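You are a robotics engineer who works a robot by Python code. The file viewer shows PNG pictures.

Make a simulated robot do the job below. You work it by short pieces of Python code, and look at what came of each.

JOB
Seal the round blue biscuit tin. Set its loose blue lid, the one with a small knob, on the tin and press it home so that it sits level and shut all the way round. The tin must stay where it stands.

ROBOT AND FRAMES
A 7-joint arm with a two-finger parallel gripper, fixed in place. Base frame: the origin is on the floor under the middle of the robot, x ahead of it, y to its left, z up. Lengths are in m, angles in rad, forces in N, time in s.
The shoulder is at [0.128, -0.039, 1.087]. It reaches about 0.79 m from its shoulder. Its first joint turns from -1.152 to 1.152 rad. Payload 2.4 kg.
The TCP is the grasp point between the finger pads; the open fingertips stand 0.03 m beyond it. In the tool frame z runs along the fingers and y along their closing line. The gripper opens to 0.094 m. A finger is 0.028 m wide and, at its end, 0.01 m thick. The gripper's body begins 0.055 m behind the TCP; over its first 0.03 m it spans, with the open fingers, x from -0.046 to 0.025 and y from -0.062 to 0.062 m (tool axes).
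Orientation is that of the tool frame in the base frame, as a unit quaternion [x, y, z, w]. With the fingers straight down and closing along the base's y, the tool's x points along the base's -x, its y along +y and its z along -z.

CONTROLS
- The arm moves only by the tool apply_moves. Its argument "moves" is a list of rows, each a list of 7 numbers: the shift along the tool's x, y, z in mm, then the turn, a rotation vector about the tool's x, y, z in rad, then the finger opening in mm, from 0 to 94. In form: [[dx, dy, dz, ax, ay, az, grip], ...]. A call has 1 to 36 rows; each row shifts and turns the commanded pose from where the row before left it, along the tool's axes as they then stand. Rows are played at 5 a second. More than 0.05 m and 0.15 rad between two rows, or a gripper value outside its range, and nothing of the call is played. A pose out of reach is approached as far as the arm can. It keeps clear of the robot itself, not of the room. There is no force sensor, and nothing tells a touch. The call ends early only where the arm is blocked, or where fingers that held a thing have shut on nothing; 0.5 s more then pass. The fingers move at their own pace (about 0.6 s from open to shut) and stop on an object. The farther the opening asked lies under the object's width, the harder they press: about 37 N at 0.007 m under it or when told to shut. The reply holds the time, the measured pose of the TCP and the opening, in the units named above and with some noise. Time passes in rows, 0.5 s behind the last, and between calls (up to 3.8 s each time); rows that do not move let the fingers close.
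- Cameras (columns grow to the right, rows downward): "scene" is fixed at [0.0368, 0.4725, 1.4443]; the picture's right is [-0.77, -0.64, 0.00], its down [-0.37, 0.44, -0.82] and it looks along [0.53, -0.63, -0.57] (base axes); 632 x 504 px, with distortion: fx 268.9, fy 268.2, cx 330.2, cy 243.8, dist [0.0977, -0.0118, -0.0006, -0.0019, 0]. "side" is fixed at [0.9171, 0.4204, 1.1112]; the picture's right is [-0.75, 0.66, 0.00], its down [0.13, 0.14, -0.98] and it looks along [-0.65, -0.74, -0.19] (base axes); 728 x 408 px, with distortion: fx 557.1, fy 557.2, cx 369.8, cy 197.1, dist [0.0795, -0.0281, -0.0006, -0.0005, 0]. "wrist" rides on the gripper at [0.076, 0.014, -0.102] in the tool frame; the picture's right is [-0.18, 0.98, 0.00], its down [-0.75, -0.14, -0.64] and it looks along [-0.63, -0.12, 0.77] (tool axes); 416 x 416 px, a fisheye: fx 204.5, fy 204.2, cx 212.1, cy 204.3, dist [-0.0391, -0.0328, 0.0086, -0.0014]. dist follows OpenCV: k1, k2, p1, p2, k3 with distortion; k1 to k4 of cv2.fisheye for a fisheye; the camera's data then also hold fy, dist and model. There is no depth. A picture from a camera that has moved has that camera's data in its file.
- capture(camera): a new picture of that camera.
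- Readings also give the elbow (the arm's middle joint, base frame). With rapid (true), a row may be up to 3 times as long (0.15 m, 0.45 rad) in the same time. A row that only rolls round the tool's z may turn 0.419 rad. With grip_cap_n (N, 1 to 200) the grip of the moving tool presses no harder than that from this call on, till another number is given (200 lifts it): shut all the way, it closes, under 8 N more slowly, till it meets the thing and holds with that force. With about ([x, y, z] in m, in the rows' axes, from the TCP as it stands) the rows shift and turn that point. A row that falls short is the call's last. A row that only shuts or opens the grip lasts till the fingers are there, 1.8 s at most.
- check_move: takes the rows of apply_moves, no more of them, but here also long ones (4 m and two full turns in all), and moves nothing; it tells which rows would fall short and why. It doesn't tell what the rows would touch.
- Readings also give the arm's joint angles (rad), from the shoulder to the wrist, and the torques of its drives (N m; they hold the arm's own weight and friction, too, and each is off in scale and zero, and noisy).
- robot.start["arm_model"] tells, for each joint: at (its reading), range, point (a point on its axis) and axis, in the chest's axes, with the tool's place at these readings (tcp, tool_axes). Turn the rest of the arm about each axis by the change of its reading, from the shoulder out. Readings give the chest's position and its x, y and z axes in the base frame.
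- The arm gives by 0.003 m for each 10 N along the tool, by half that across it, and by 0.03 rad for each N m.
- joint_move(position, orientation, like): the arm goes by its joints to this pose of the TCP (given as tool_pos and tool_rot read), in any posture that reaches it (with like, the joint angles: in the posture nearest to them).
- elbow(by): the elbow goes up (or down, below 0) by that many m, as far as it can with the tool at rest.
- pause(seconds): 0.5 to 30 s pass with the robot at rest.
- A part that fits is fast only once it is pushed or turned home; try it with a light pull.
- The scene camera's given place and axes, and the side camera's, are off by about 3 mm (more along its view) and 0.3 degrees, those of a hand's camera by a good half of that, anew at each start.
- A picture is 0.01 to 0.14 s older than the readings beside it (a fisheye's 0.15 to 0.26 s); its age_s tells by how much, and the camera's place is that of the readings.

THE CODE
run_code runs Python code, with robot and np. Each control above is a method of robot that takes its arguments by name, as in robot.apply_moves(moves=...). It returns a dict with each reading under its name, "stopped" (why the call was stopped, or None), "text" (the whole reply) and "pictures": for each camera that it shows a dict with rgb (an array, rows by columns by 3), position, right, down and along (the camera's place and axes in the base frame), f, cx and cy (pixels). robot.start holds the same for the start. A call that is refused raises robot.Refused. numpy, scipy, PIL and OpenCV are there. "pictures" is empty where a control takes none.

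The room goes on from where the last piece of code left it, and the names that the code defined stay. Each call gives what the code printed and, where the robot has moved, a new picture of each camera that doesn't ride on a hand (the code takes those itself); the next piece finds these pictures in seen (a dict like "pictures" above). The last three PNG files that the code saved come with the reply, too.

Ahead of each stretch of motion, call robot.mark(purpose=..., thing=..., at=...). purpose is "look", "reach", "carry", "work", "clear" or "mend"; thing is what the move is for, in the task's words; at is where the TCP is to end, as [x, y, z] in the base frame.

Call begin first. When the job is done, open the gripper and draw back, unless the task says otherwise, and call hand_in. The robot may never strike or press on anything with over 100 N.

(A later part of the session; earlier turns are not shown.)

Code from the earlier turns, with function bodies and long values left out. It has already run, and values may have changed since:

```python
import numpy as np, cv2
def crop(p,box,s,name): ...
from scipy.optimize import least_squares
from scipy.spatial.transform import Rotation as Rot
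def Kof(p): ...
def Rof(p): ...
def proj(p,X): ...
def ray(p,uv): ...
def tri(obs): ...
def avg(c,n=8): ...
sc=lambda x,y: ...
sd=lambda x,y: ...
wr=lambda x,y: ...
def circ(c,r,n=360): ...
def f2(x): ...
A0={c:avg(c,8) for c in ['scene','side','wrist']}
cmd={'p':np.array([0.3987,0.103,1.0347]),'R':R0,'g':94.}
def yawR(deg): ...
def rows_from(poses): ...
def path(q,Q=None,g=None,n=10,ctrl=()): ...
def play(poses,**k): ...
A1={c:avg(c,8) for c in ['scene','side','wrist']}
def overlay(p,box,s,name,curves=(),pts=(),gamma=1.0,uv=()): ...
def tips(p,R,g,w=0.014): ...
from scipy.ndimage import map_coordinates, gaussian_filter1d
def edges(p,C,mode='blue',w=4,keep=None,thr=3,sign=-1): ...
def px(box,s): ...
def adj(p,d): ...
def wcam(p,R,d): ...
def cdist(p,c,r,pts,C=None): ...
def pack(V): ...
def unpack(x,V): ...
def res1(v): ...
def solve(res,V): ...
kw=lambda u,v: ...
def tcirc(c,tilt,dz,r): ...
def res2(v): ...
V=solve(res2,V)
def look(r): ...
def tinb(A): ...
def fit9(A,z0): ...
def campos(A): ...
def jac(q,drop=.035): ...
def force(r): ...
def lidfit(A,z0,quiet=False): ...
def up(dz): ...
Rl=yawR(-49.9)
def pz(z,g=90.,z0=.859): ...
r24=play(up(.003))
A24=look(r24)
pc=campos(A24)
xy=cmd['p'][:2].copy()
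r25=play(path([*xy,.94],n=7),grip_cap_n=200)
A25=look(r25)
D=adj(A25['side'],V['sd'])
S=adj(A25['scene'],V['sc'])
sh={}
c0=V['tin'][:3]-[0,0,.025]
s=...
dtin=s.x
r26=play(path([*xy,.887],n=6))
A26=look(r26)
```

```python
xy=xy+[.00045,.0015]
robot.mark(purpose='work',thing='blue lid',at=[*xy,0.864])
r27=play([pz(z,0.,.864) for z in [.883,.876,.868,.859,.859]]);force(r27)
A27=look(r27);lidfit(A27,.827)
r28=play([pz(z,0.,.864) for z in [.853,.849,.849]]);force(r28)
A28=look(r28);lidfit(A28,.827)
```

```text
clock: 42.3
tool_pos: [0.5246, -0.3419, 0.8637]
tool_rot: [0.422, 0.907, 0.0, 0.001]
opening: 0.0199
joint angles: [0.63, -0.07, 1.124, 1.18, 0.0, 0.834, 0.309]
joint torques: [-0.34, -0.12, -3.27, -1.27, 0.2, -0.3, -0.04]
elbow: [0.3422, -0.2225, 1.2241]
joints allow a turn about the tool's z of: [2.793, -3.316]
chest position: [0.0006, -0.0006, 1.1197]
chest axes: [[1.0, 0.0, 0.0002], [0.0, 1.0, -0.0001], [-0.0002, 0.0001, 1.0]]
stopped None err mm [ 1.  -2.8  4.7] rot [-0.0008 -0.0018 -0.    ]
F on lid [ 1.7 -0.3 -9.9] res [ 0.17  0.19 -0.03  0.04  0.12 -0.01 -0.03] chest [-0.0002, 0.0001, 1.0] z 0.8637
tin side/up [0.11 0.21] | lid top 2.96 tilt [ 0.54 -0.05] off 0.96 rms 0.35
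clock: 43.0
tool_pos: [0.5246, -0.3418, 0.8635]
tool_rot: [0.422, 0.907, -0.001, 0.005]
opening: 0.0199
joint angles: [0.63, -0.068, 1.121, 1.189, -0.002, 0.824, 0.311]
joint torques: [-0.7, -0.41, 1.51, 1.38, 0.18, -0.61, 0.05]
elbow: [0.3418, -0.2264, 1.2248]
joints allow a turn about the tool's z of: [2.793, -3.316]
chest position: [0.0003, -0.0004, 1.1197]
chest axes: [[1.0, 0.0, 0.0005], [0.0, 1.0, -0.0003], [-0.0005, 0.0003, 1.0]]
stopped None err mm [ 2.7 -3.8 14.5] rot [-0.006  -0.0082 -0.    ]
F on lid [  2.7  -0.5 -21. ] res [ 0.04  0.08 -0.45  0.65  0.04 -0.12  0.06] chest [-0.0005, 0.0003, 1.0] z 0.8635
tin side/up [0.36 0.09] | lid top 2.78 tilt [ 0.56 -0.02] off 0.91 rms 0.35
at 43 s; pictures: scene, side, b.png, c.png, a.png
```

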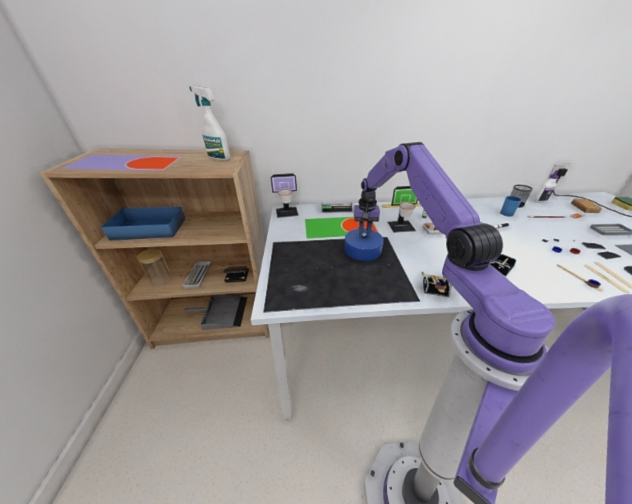

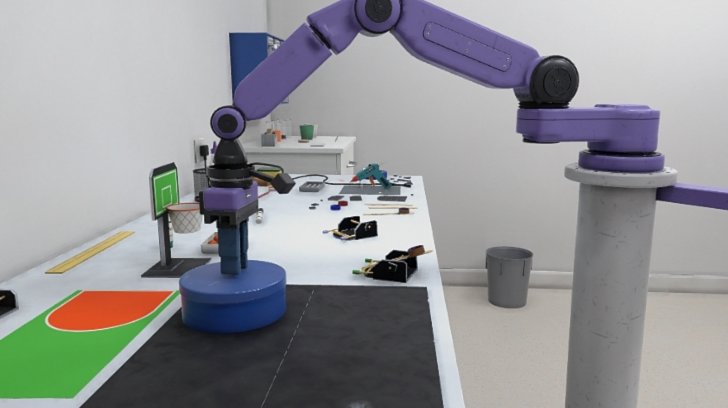

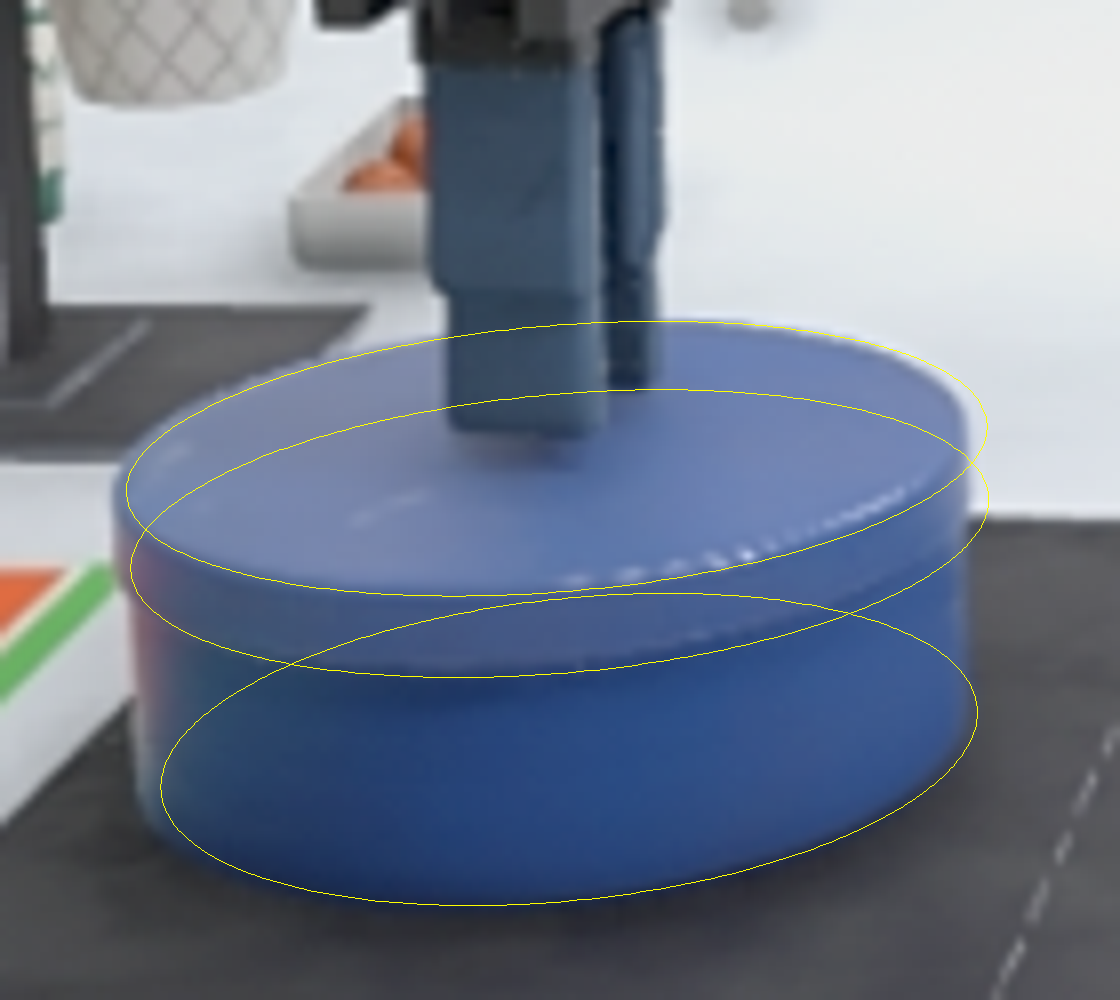

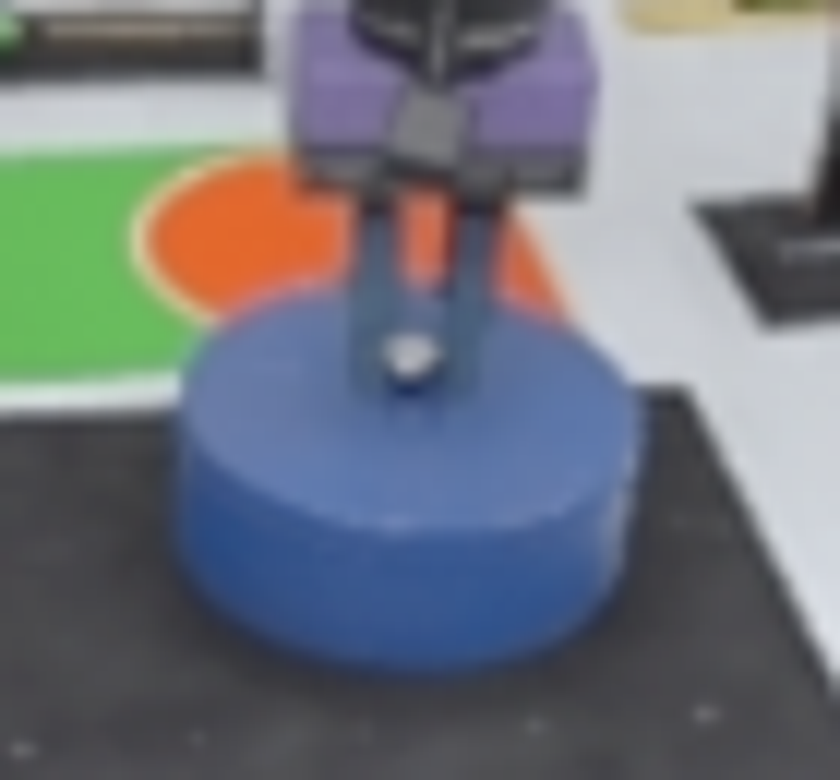

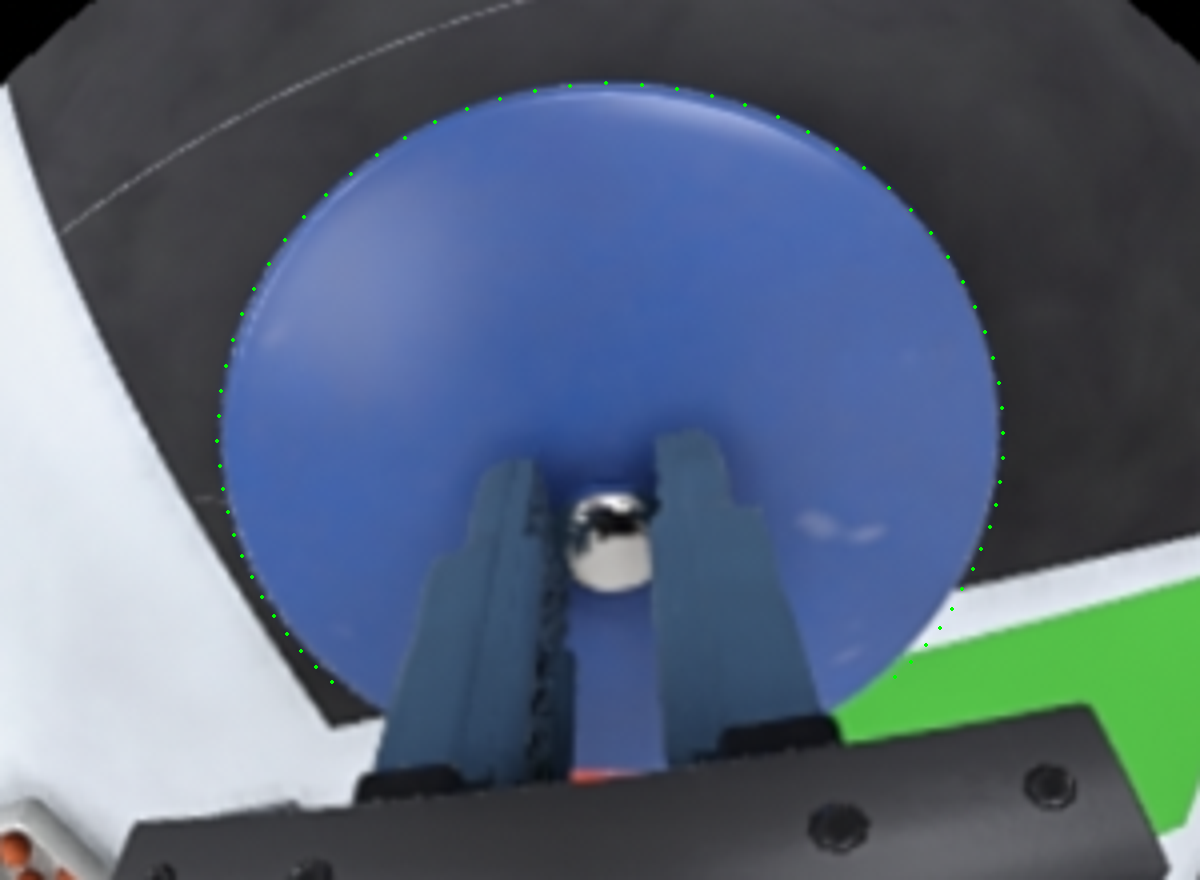

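```python
robot.mark(purpose='work',thing='blue lid',at=[*xy,0.859])
r29=play([pz(.849,32.,.864),pz(.8445,32.,.8595),pz(.8445,32.,.8595)]);F=force(r29)
A29=look(r29);lidfit(A29,.827)
if not r29['stopped']:
    r30=play([pz(.8245,32.,.856)]);force(r30)
    A30=look(r30);lidfit(A30,.827);print(campos(A30))
```

```text
clock: 44.0
tool_pos: [0.5222, -0.3401, 0.8595]
tool_rot: [0.422, 0.907, -0.001, 0.003]
opening: 0.0315
joint angles: [0.628, -0.068, 1.127, 1.194, -0.002, 0.815, 0.311]
joint torques: [0.07, -0.09, -6.8, -2.17, 0.03, -0.14, -0.02]
elbow: [0.3417, -0.2242, 1.22]
joints allow a turn about the tool's z of: [2.793, -3.316]
chest position: [0.0008, -0.0007, 1.1197]
chest axes: [[1.0, 0.0, 0.0], [0.0, 1.0, 0.0], [0.0, 0.0, 1.0]]
stopped in row 1: the arm was blocked; the commanded pose is now the measured one
stopped stopped in row 1: the arm was blocked; the commanded pose is now the measured one err mm [ 0.3 -2.1 15. ] rot [-0.0043 -0.0046 -0.    ]
F on lid [ 0.6 -0.3 -2.6] res [ 0.2  -0.07 -0.25  0.36  0.05 -0.07 -0.01] chest [0.0, 0.0, 1.0] z 0.8595
tin side/up [0.34 0.29] | lid top 3.0 tilt [ 0.55 -0.04] off 1.08 rms 0.32
at 44 s; pictures: scene, side, b.png, c.png, a.png
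```

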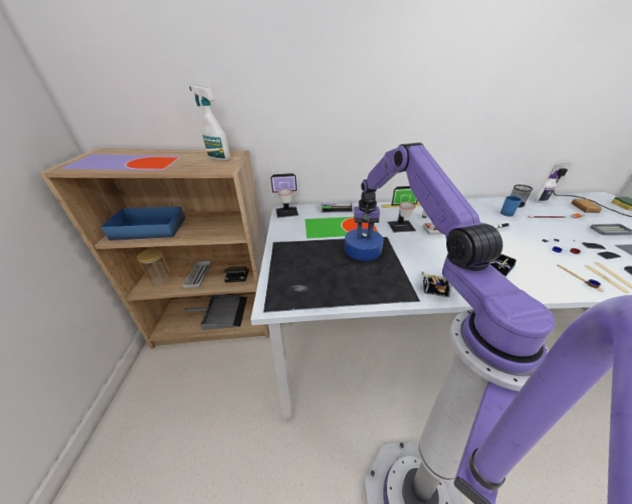

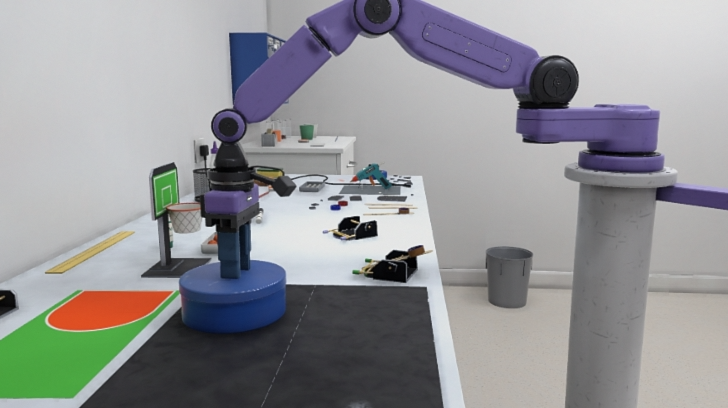

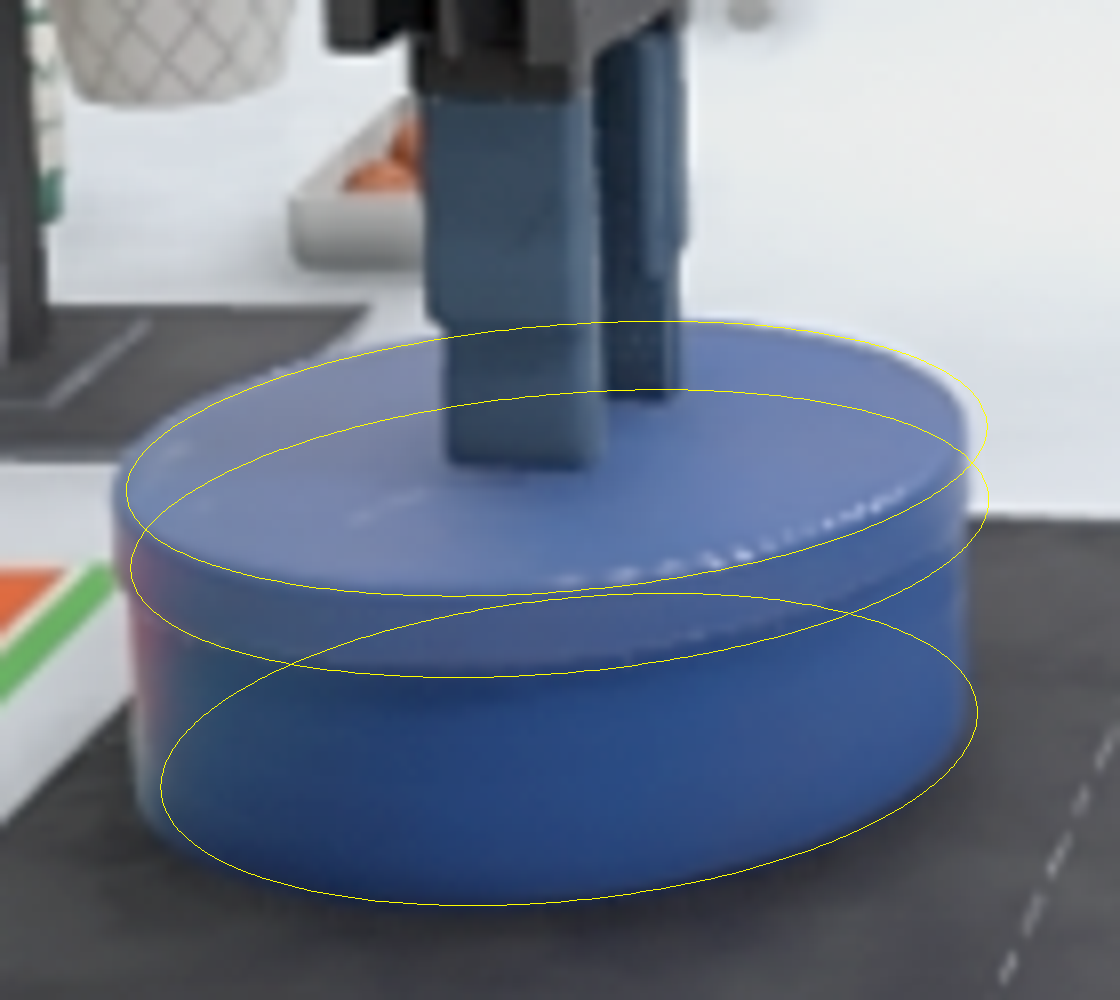

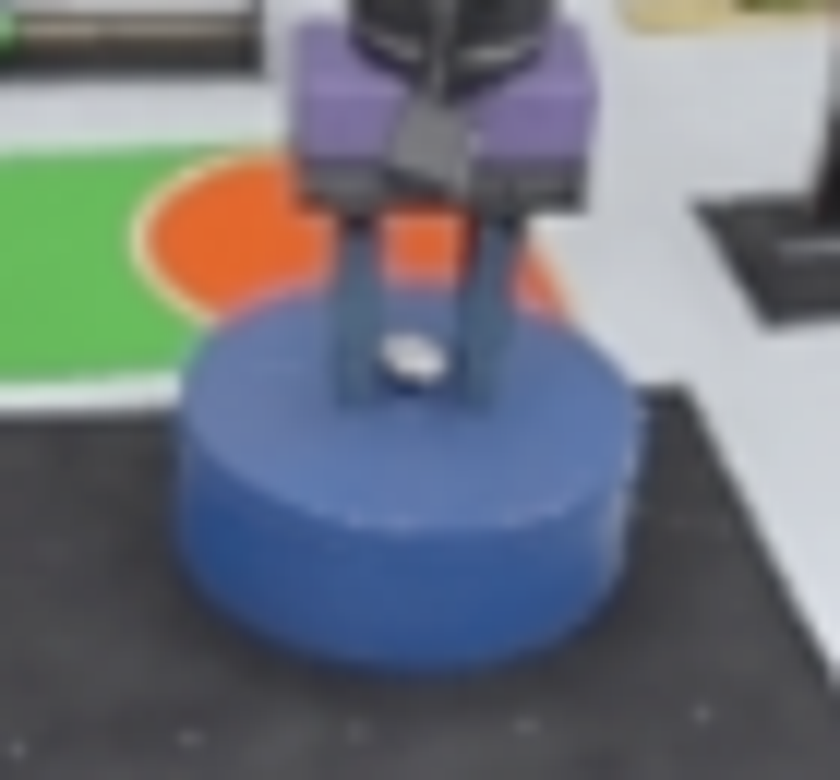

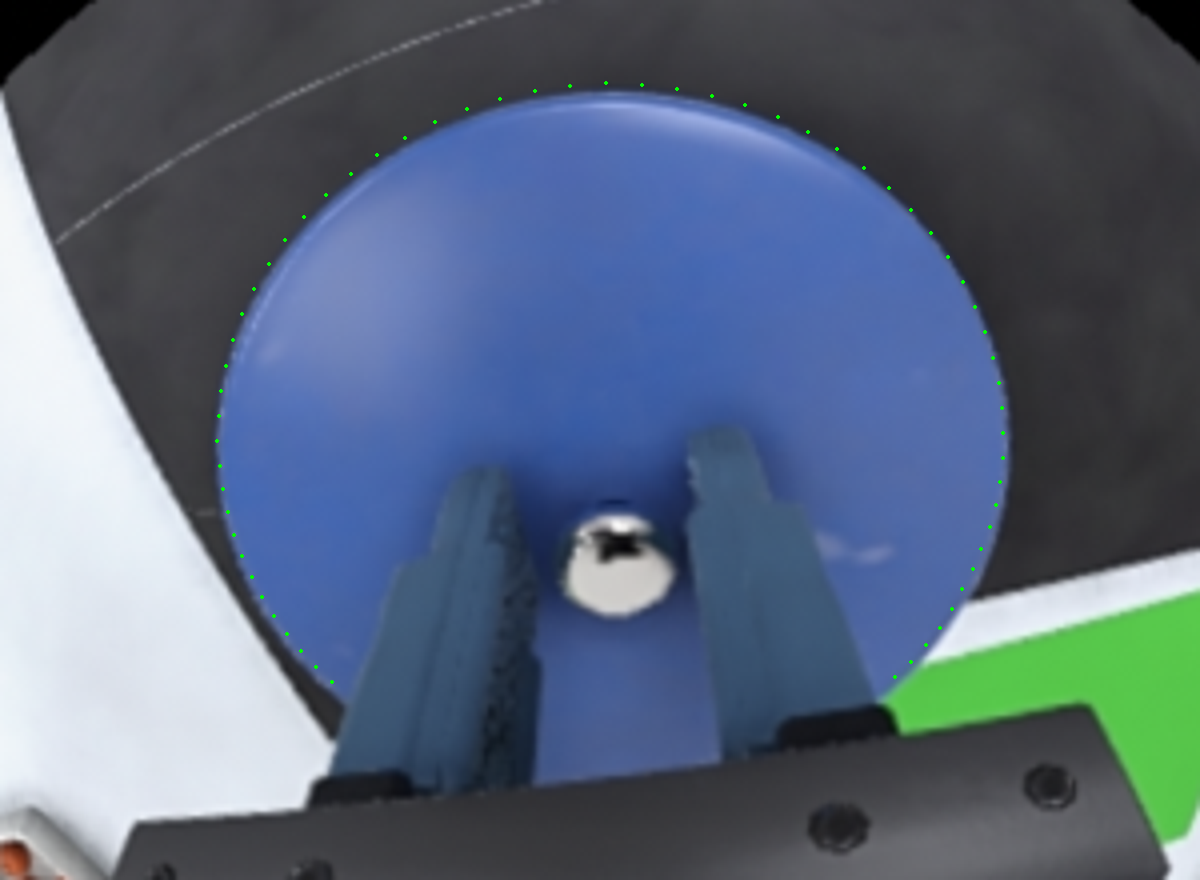

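```python
pc=campos(A29);print(pc)
cmd['p']=np.r_[(pc[:2]+np.array(r29['tool_pos'])[:2])/2,.858];cmd['R']=Rot.from_quat(r29['tool_rot']);xy=cmd['p'][:2].copy()
robot.mark(purpose='work',thing='blue lid',at=[*xy,0.859])
r30=play([pz(z,32.,.858) for z in [.852,.847,.847]]);F=force(r30)
if not r30['stopped']:
    r30=play([pz(.829,32.,.855)]);force(r30)
A30=look(r30);lidfit(A30,.827);print(campos(A30))
```

```text
[ 0.52391197 -0.33916291  0.8593166 ]
clock: 44.7
tool_pos: [0.5223, -0.3402, 0.8591]
tool_rot: [0.421, 0.907, -0.001, 0.003]
opening: 0.0315
joint angles: [0.628, -0.066, 1.129, 1.19, 0.0, 0.815, 0.309]
joint torques: [0.24, 0.58, -0.2, 0.02, -0.2, -0.63, -0.03]
elbow: [0.3438, -0.2244, 1.2187]
joints allow a turn about the tool's z of: [2.793, -3.316]
chest position: [0.0005, -0.0005, 1.1197]
chest axes: [[1.0, 0.0, 0.0003], [0.0, 1.0, -0.0002], [-0.0003, 0.0002, 1.0]]
stopped None err mm [ 1.1 -1.7 12.1] rot [-0.      0.      0.0018]
F on lid [  2.   -2.3 -17.3] res [-0.18  0.15 -0.19  0.28 -0.02 -0.05 -0.02] chest [-0.0003, 0.0002, 1.0] z 0.8591
clock: 45.5
tool_pos: [0.5244, -0.3407, 0.859]
tool_rot: [0.422, 0.907, -0.001, 0.002]
opening: 0.0315
joint angles: [0.627, -0.065, 1.131, 1.185, 0.0, 0.822, 0.309]
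joint torques: [0.03, 0.05, -6.0, -1.83, -0.06, -0.11, 0.01]
elbow: [0.3438, -0.2244, 1.2187]
joints allow a turn about the tool's z of: [2.793, -3.316]
chest position: [0.0007, -0.0007, 1.1197]
chest axes: [[1.0, 0.0, 0.0001], [0.0, 1.0, 0.0], [-0.0001, 0.0, 1.0]]
stopped in row 1: the arm was blocked; the commanded pose is now the measured one
stopped stopped in row 1: the arm was blocked; the commanded pose is now the measured one err mm [ 5.8 -3.8 30. ] rot [ 0.0008  0.0018 -0.    ]
F on lid [ 0.4 -0.4 -4.1] res [ 0.03 -0.03 -0.23  0.33 -0.   -0.06  0.02] chest [-0.0001, 0.0, 1.0] z 0.859
tin side/up [0.55 0.27] | lid top 2.99 tilt [0.53 0.01] off 1.02 rms 0.33
[ 0.52419531 -0.34005241  0.85826613]
at 45 s; pictures: scene, side, b.png, c.png, a.png
```

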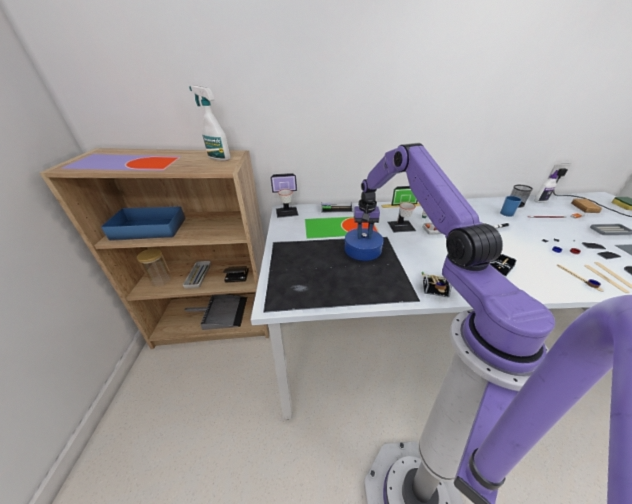

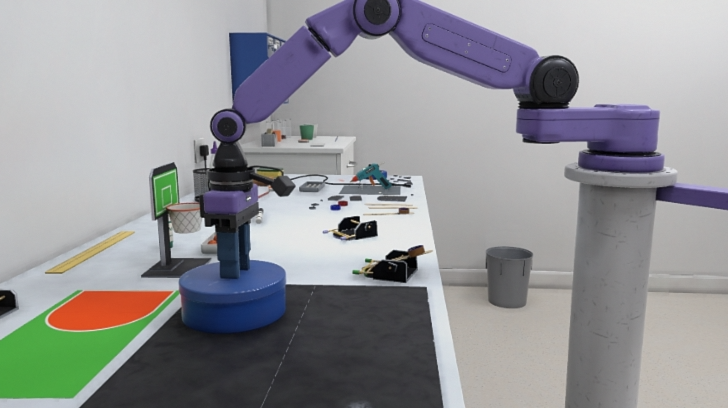

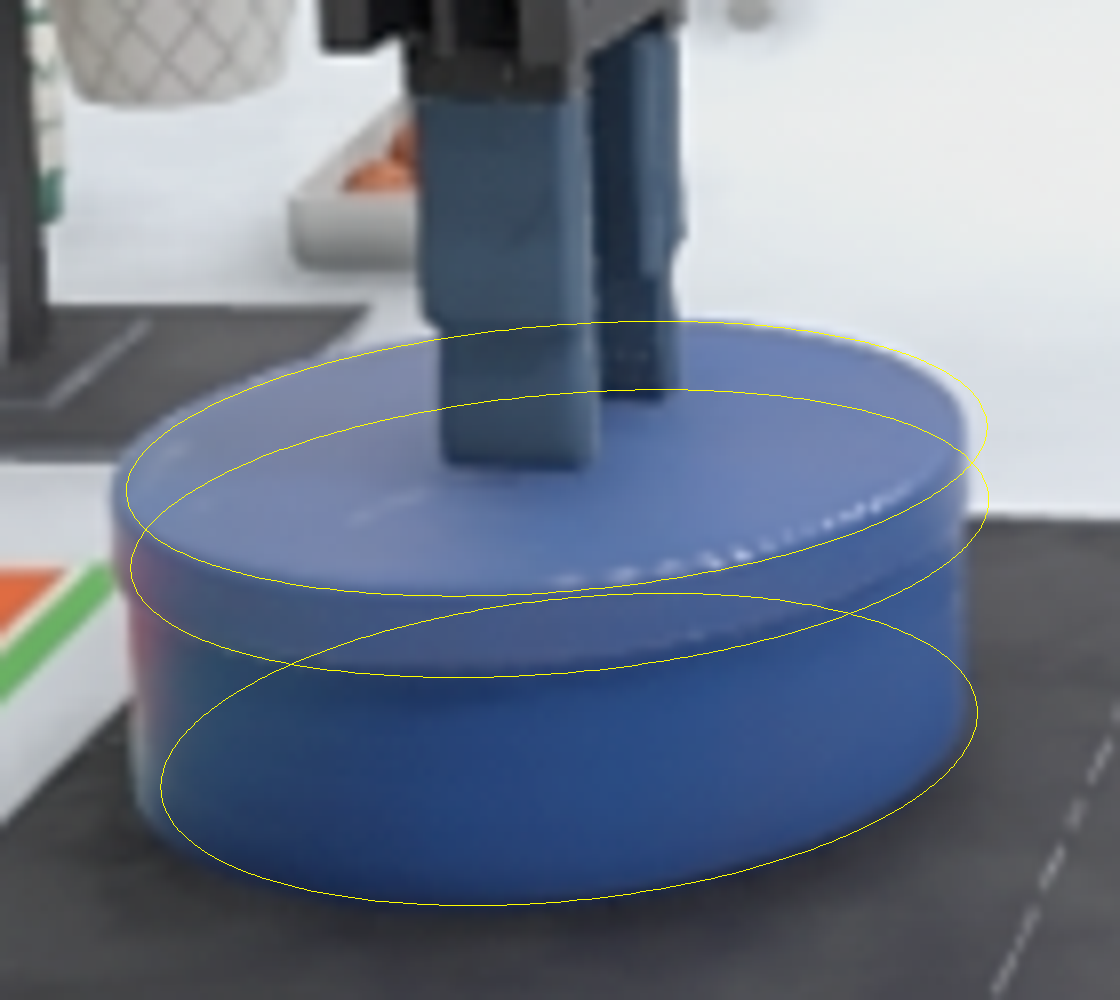

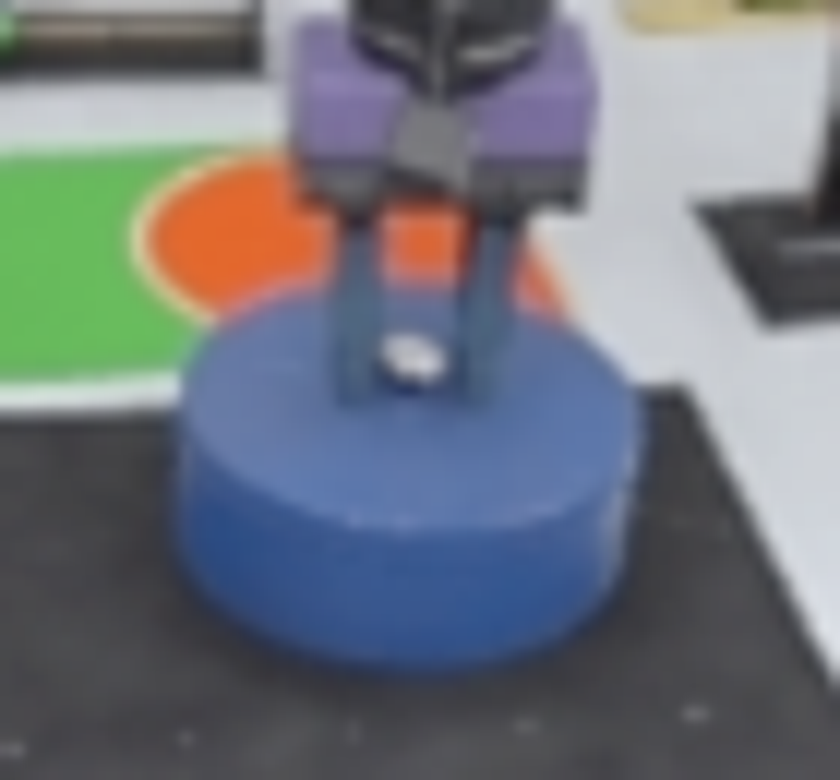

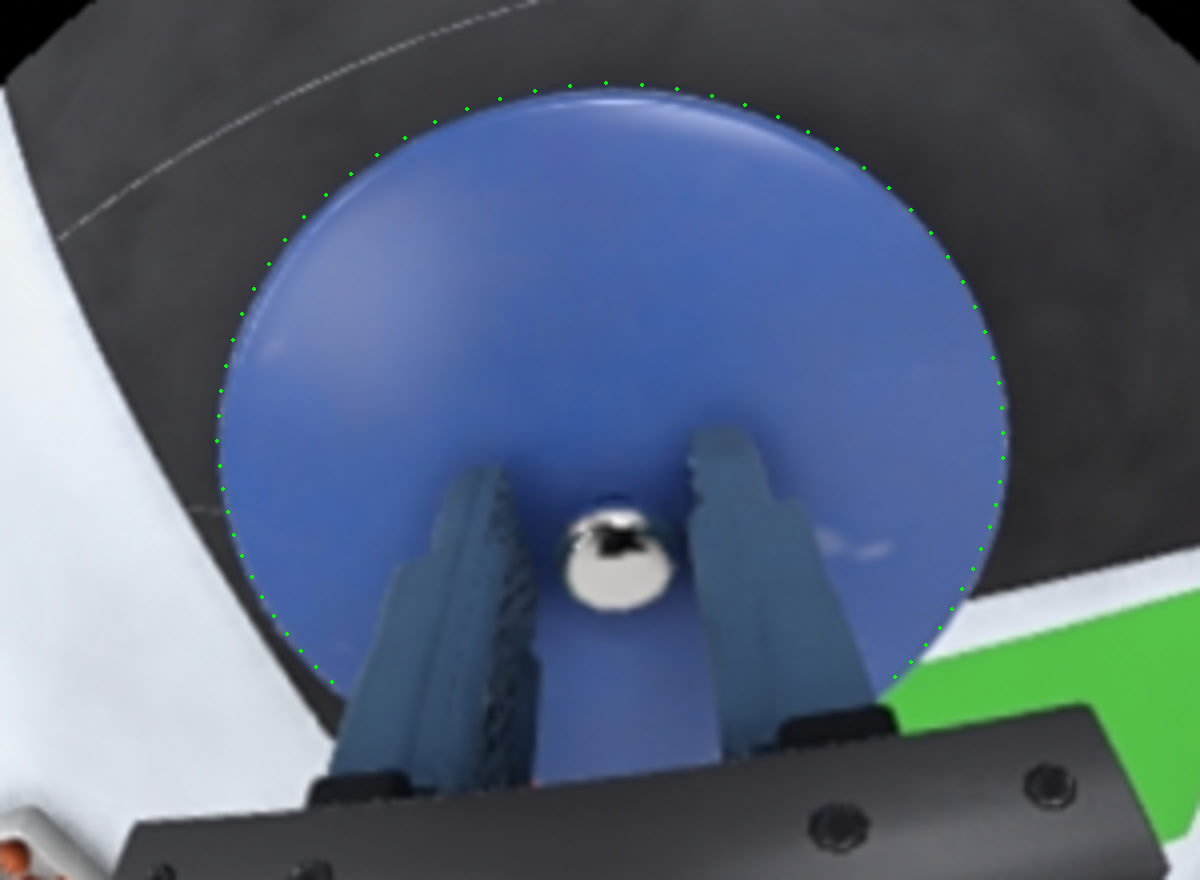

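```python
cmd['p']=np.array([0.5243,-0.3404,.8578]);cmd['R']=Rot.from_quat(r30['tool_rot'])
ctr=np.array([0.5252,-0.3410]);ex=Rl.apply([1,0,0])[:2];ey=Rl.apply([0,1,0])[:2]
def at(deg,r=.055): a=np.radians(deg);return ctr+r*(np.cos(a)*ex+np.sin(a)*ey)
for k,deg in enumerate([0,90,180,270]):
    if k==0: ps=[(np.r_[cmd['p'][:2],.866],Rl,32.),(np.r_[at(0,.028),.869],Rl,32.),(np.r_[at(0,.052),.868],Rl,22.)]
    else: ps=[(np.r_[xy,.864],Rl,14.),(np.r_[at(deg-55),.870],Rl,14.),(np.r_[at(deg-15),.869],Rl,14.)]
    xy=at(deg);zb=[.8475,.846,.8445,.846][k]
    ps+=[(pz(z,14.,.859)[0],Rl,14.) for z in [.863,.857,.851,zb,zb]]
    robot.mark(purpose='work',thing='edge of the blue lid',at=[*xy,0.859])
    r31=play(ps);force(r31)
    A31=look(r31);lidfit(A31,.827)
    if r31['stopped']: break
```

```text
clock: 47.2
tool_pos: [0.4881, -0.2987, 0.8584]
tool_rot: [0.422, 0.907, -0.002, 0.008]
opening: 0.0136
joint angles: [0.609, -0.082, 0.988, 1.529, -0.005, 0.607, 0.349]
joint torques: [0.17, 0.34, 0.1, -0.01, -0.17, -0.64, 0.06]
elbow: [0.3338, -0.2069, 1.2583]
joints allow a turn about the tool's z of: [2.793, -3.491]
chest position: [0.0004, -0.0004, 1.1197]
chest axes: [[1.0, 0.0, 0.0004], [0.0, 1.0, -0.0003], [-0.0004, 0.0003, 1.0]]
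stopped None err mm [ 0.3 -1.  10.9] rot [-0.0104 -0.0128 -0.    ]
F on lid [  2.2  -2.1 -20.2] res [-0.12  0.02 -0.28  0.44 -0.05 -0.1   0.07] chest [-0.0004, 0.0003, 1.0] z 0.8584
tin side/up [0.67 0.16] | lid top 2.97 tilt [0.46 0.1 ] off 0.72 rms 0.42
clock: 49.0
tool_pos: [0.5679, -0.3059, 0.8585]
tool_rot: [0.422, 0.907, -0.005, 0.007]
opening: 0.0136
joint angles: [0.541, -0.061, 1.199, 1.037, -0.01, 0.894, 0.4]
joint torques: [-0.15, 0.11, 0.47, 0.73, 0.05, -0.21, 0.02]
elbow: [0.3638, -0.1977, 1.2022]
joints allow a turn about the tool's z of: [2.618, -3.491]
chest position: [0.0004, -0.0005, 1.1197]
chest axes: [[1.0, 0.0, 0.0004], [0.0, 1.0, -0.0002], [-0.0004, 0.0002, 1.0]]
stopped None err mm [ 2.8 -1.7 12.5] rot [-0.015  -0.0085 -0.    ]
F on lid [  1.2  -0.5 -16.8] res [ 0.01  0.15 -0.12  0.17  0.04 -0.03  0.03] chest [-0.0004, 0.0002, 1.0] z 0.8585
tin side/up [0.96 0.15] | lid top 2.74 tilt [0.61 0.28] off 1.27 rms 0.36
clock: 50.7
tool_pos: [0.5598, -0.3807, 0.8589]
tool_rot: [0.422, 0.906, -0.001, 0.005]
opening: 0.0136
joint angles: [0.597, 0.002, 1.367, 0.668, 0.002, 1.096, 0.272]
joint torques: [-0.25, -0.12, 0.38, 1.06, 0.0, -0.17, -0.03]
elbow: [0.3504, -0.2376, 1.1522]
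joints allow a turn about the tool's z of: [2.793, -3.316]
chest position: [0.0005, -0.0005, 1.1197]
chest axes: [[1.0, 0.0, 0.0003], [0.0, 1.0, -0.0002], [-0.0003, 0.0002, 1.0]]
stopped None err mm [ 1.6  0.9 14.4] rot [-0.006  -0.0082 -0.0009]
F on lid [  1.   -0.4 -15.6] res [-0.01 -0.01 -0.19  0.27 -0.01 -0.04 -0.02] chest [-0.0003, 0.0002, 1.0] z 0.8589
tin side/up [1.06 0.21] | lid top 2.64 tilt [0.86 0.19] off 1.02 rms 0.36
clock: 52.4
tool_pos: [0.4816, -0.3766, 0.8572]
tool_rot: [0.42, 0.907, 0.002, 0.007]
opening: 0.0135
joint angles: [0.628, 0.049, 1.089, 1.286, 0.012, 0.754, 0.185]
joint torques: [0.2, -0.01, -0.36, 0.69, -0.17, -0.37, -0.01]
elbow: [0.3195, -0.25, 1.2293]
joints allow a turn about the tool's z of: [2.793, -3.316]
chest position: [0.0005, -0.0005, 1.1197]
chest axes: [[1.0, 0.0, 0.0003], [0.0, 1.0, -0.0002], [-0.0003, 0.0002, 1.0]]
stopped None err mm [ 0.7 -1.5 11.2] rot [-0.0023 -0.0144  0.0036]
F on lid [  1.   -1.3 -17.1] res [ 0.03 -0.21 -0.42  0.62 -0.05 -0.12 -0.  ] chest [-0.0003, 0.0002, 1.0] z 0.8572
tin side/up [0.74 0.25] | lid top 2.78 tilt [ 0.68 -0.14] off 1.07 rms 0.38
at 52 s; pictures: scene, side, b.png, c.png, a.png
```

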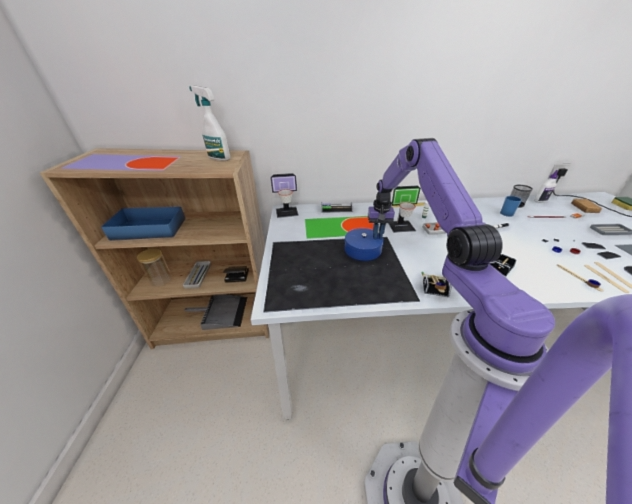

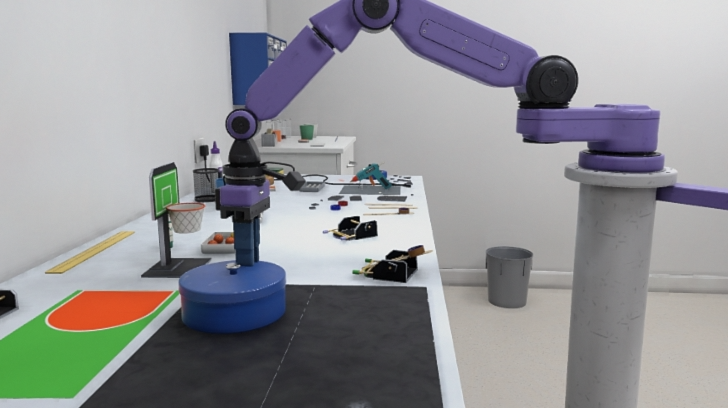

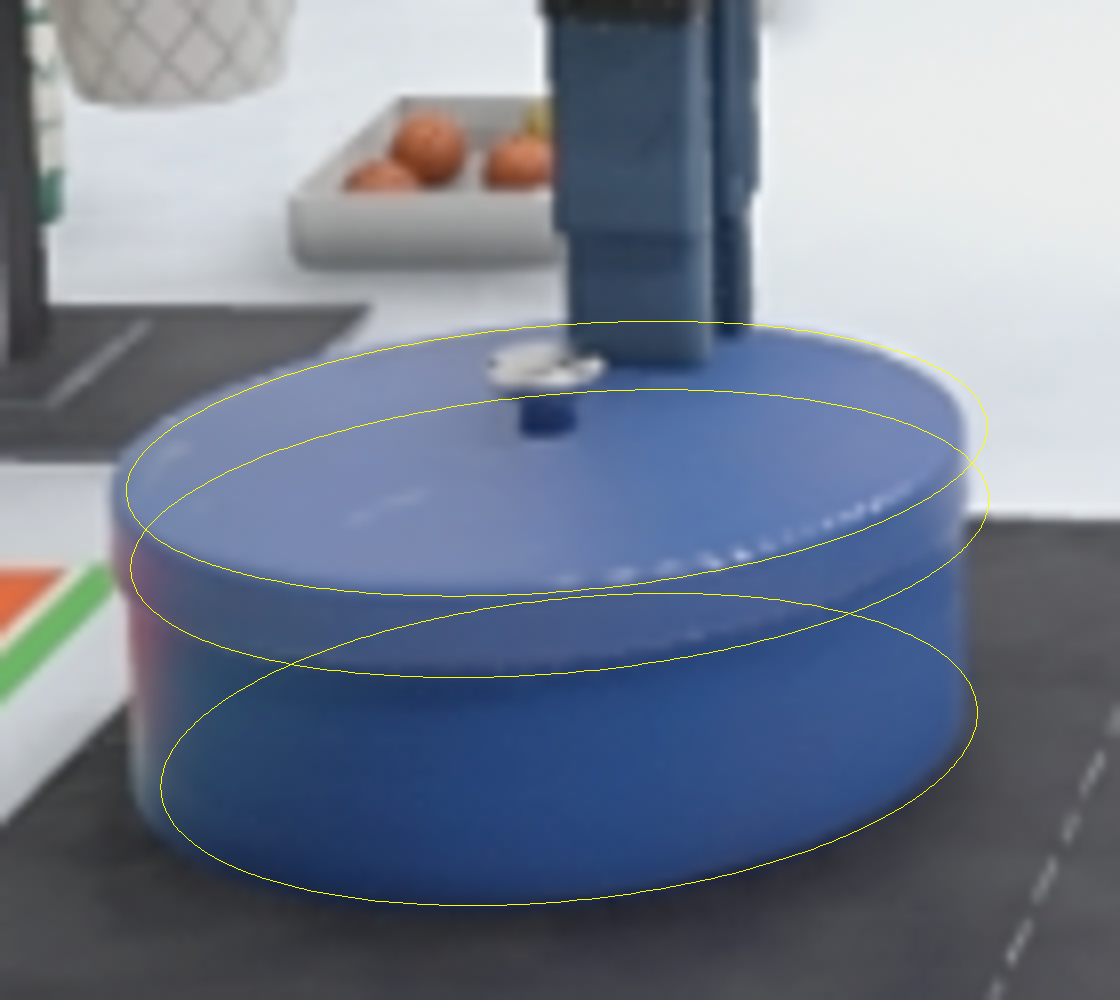

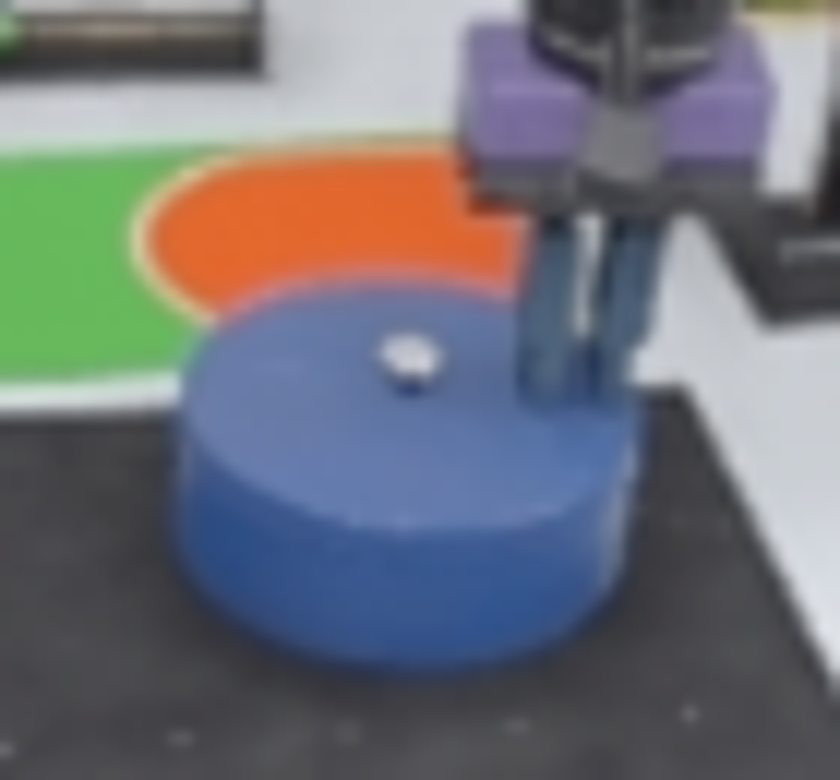

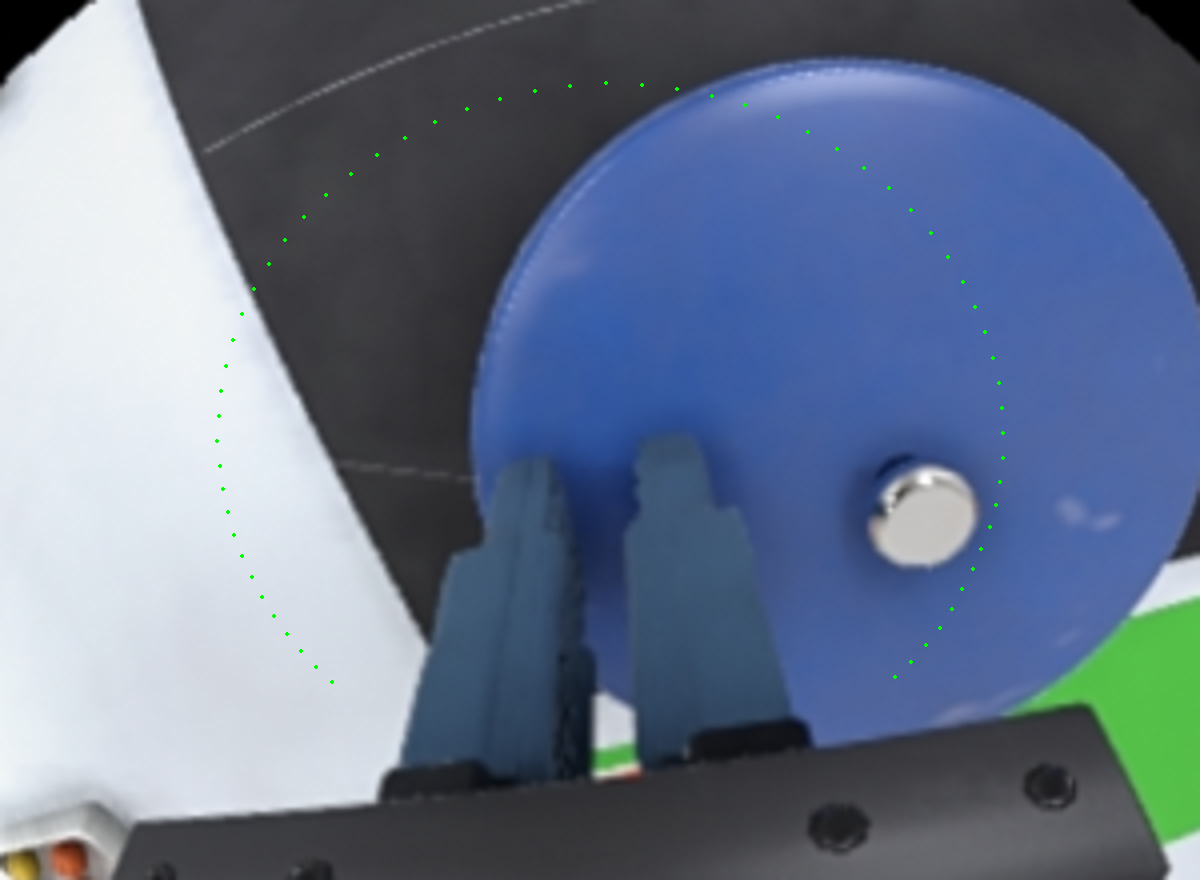

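```python
def knobxy(A,r,uv,z=.8415):
    p=(campos(A)+np.array(r['tool_pos']))/2;W=wcam(p,Rot.from_quat(r['tool_rot']),V['w']);d=ray(W,uv)[0];return (W['position']+d*(z-W['position'][2])/d[2])[:2]
k=knobxy(A31,r31,px((60,40),4)([(923,516)])[0]);print(k)
k=(k+ctr)/2
robot.mark(purpose='reach',thing='knob of the blue lid',at=[*k,0.863])
ps=[(np.r_[xy,.858],Rl,14.),(np.r_[xy,.876],Rl,20.),(np.r_[.75*xy+.25*k,.892],Rl,30.),(np.r_[.25*xy+.75*k,.896],Rl,38.),(np.r_[k,.891],Rl,38.),(np.r_[k,.878],Rl,38.),(np.r_[k,.867],Rl,38.),(np.r_[k,.863],Rl,38.),(np.r_[k,.863],Rl,38.)]
r32=play(ps)
A32=look(r32);lidfit(A32,.827)
```

```text
[ 0.52501658 -0.34229149]
clock: 54.3
tool_pos: [0.5228, -0.3429, 0.8626]
tool_rot: [0.421, 0.907, 0.001, 0.002]
opening: 0.0382
joint angles: [0.56, 0.026, 1.122, 1.19, 0.003, 0.827, 0.283]
joint torques: [-0.16, -0.36, -7.44, -2.55, -0.05, -0.05, 0.06]
elbow: [0.3415, -0.2235, 1.2223]
joints allow a turn about the tool's z of: [2.793, -3.316]
chest position: [0.0008, -0.0007, 1.1197]
chest axes: [[1.0, 0.0, 0.0], [0.0, 1.0, 0.0], [0.0, 0.0, 1.0]]
stopped None err mm [-2.3 -1.3 -0.4] rot [ 0.0001 -0.0045  0.0018]
tin side/up [0.77 0.34] | lid top 3.03 tilt [0.57 0.01] off 1.01 rms 0.34
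at 54 s; pictures: scene, side, b.png, c.png, a.png
```

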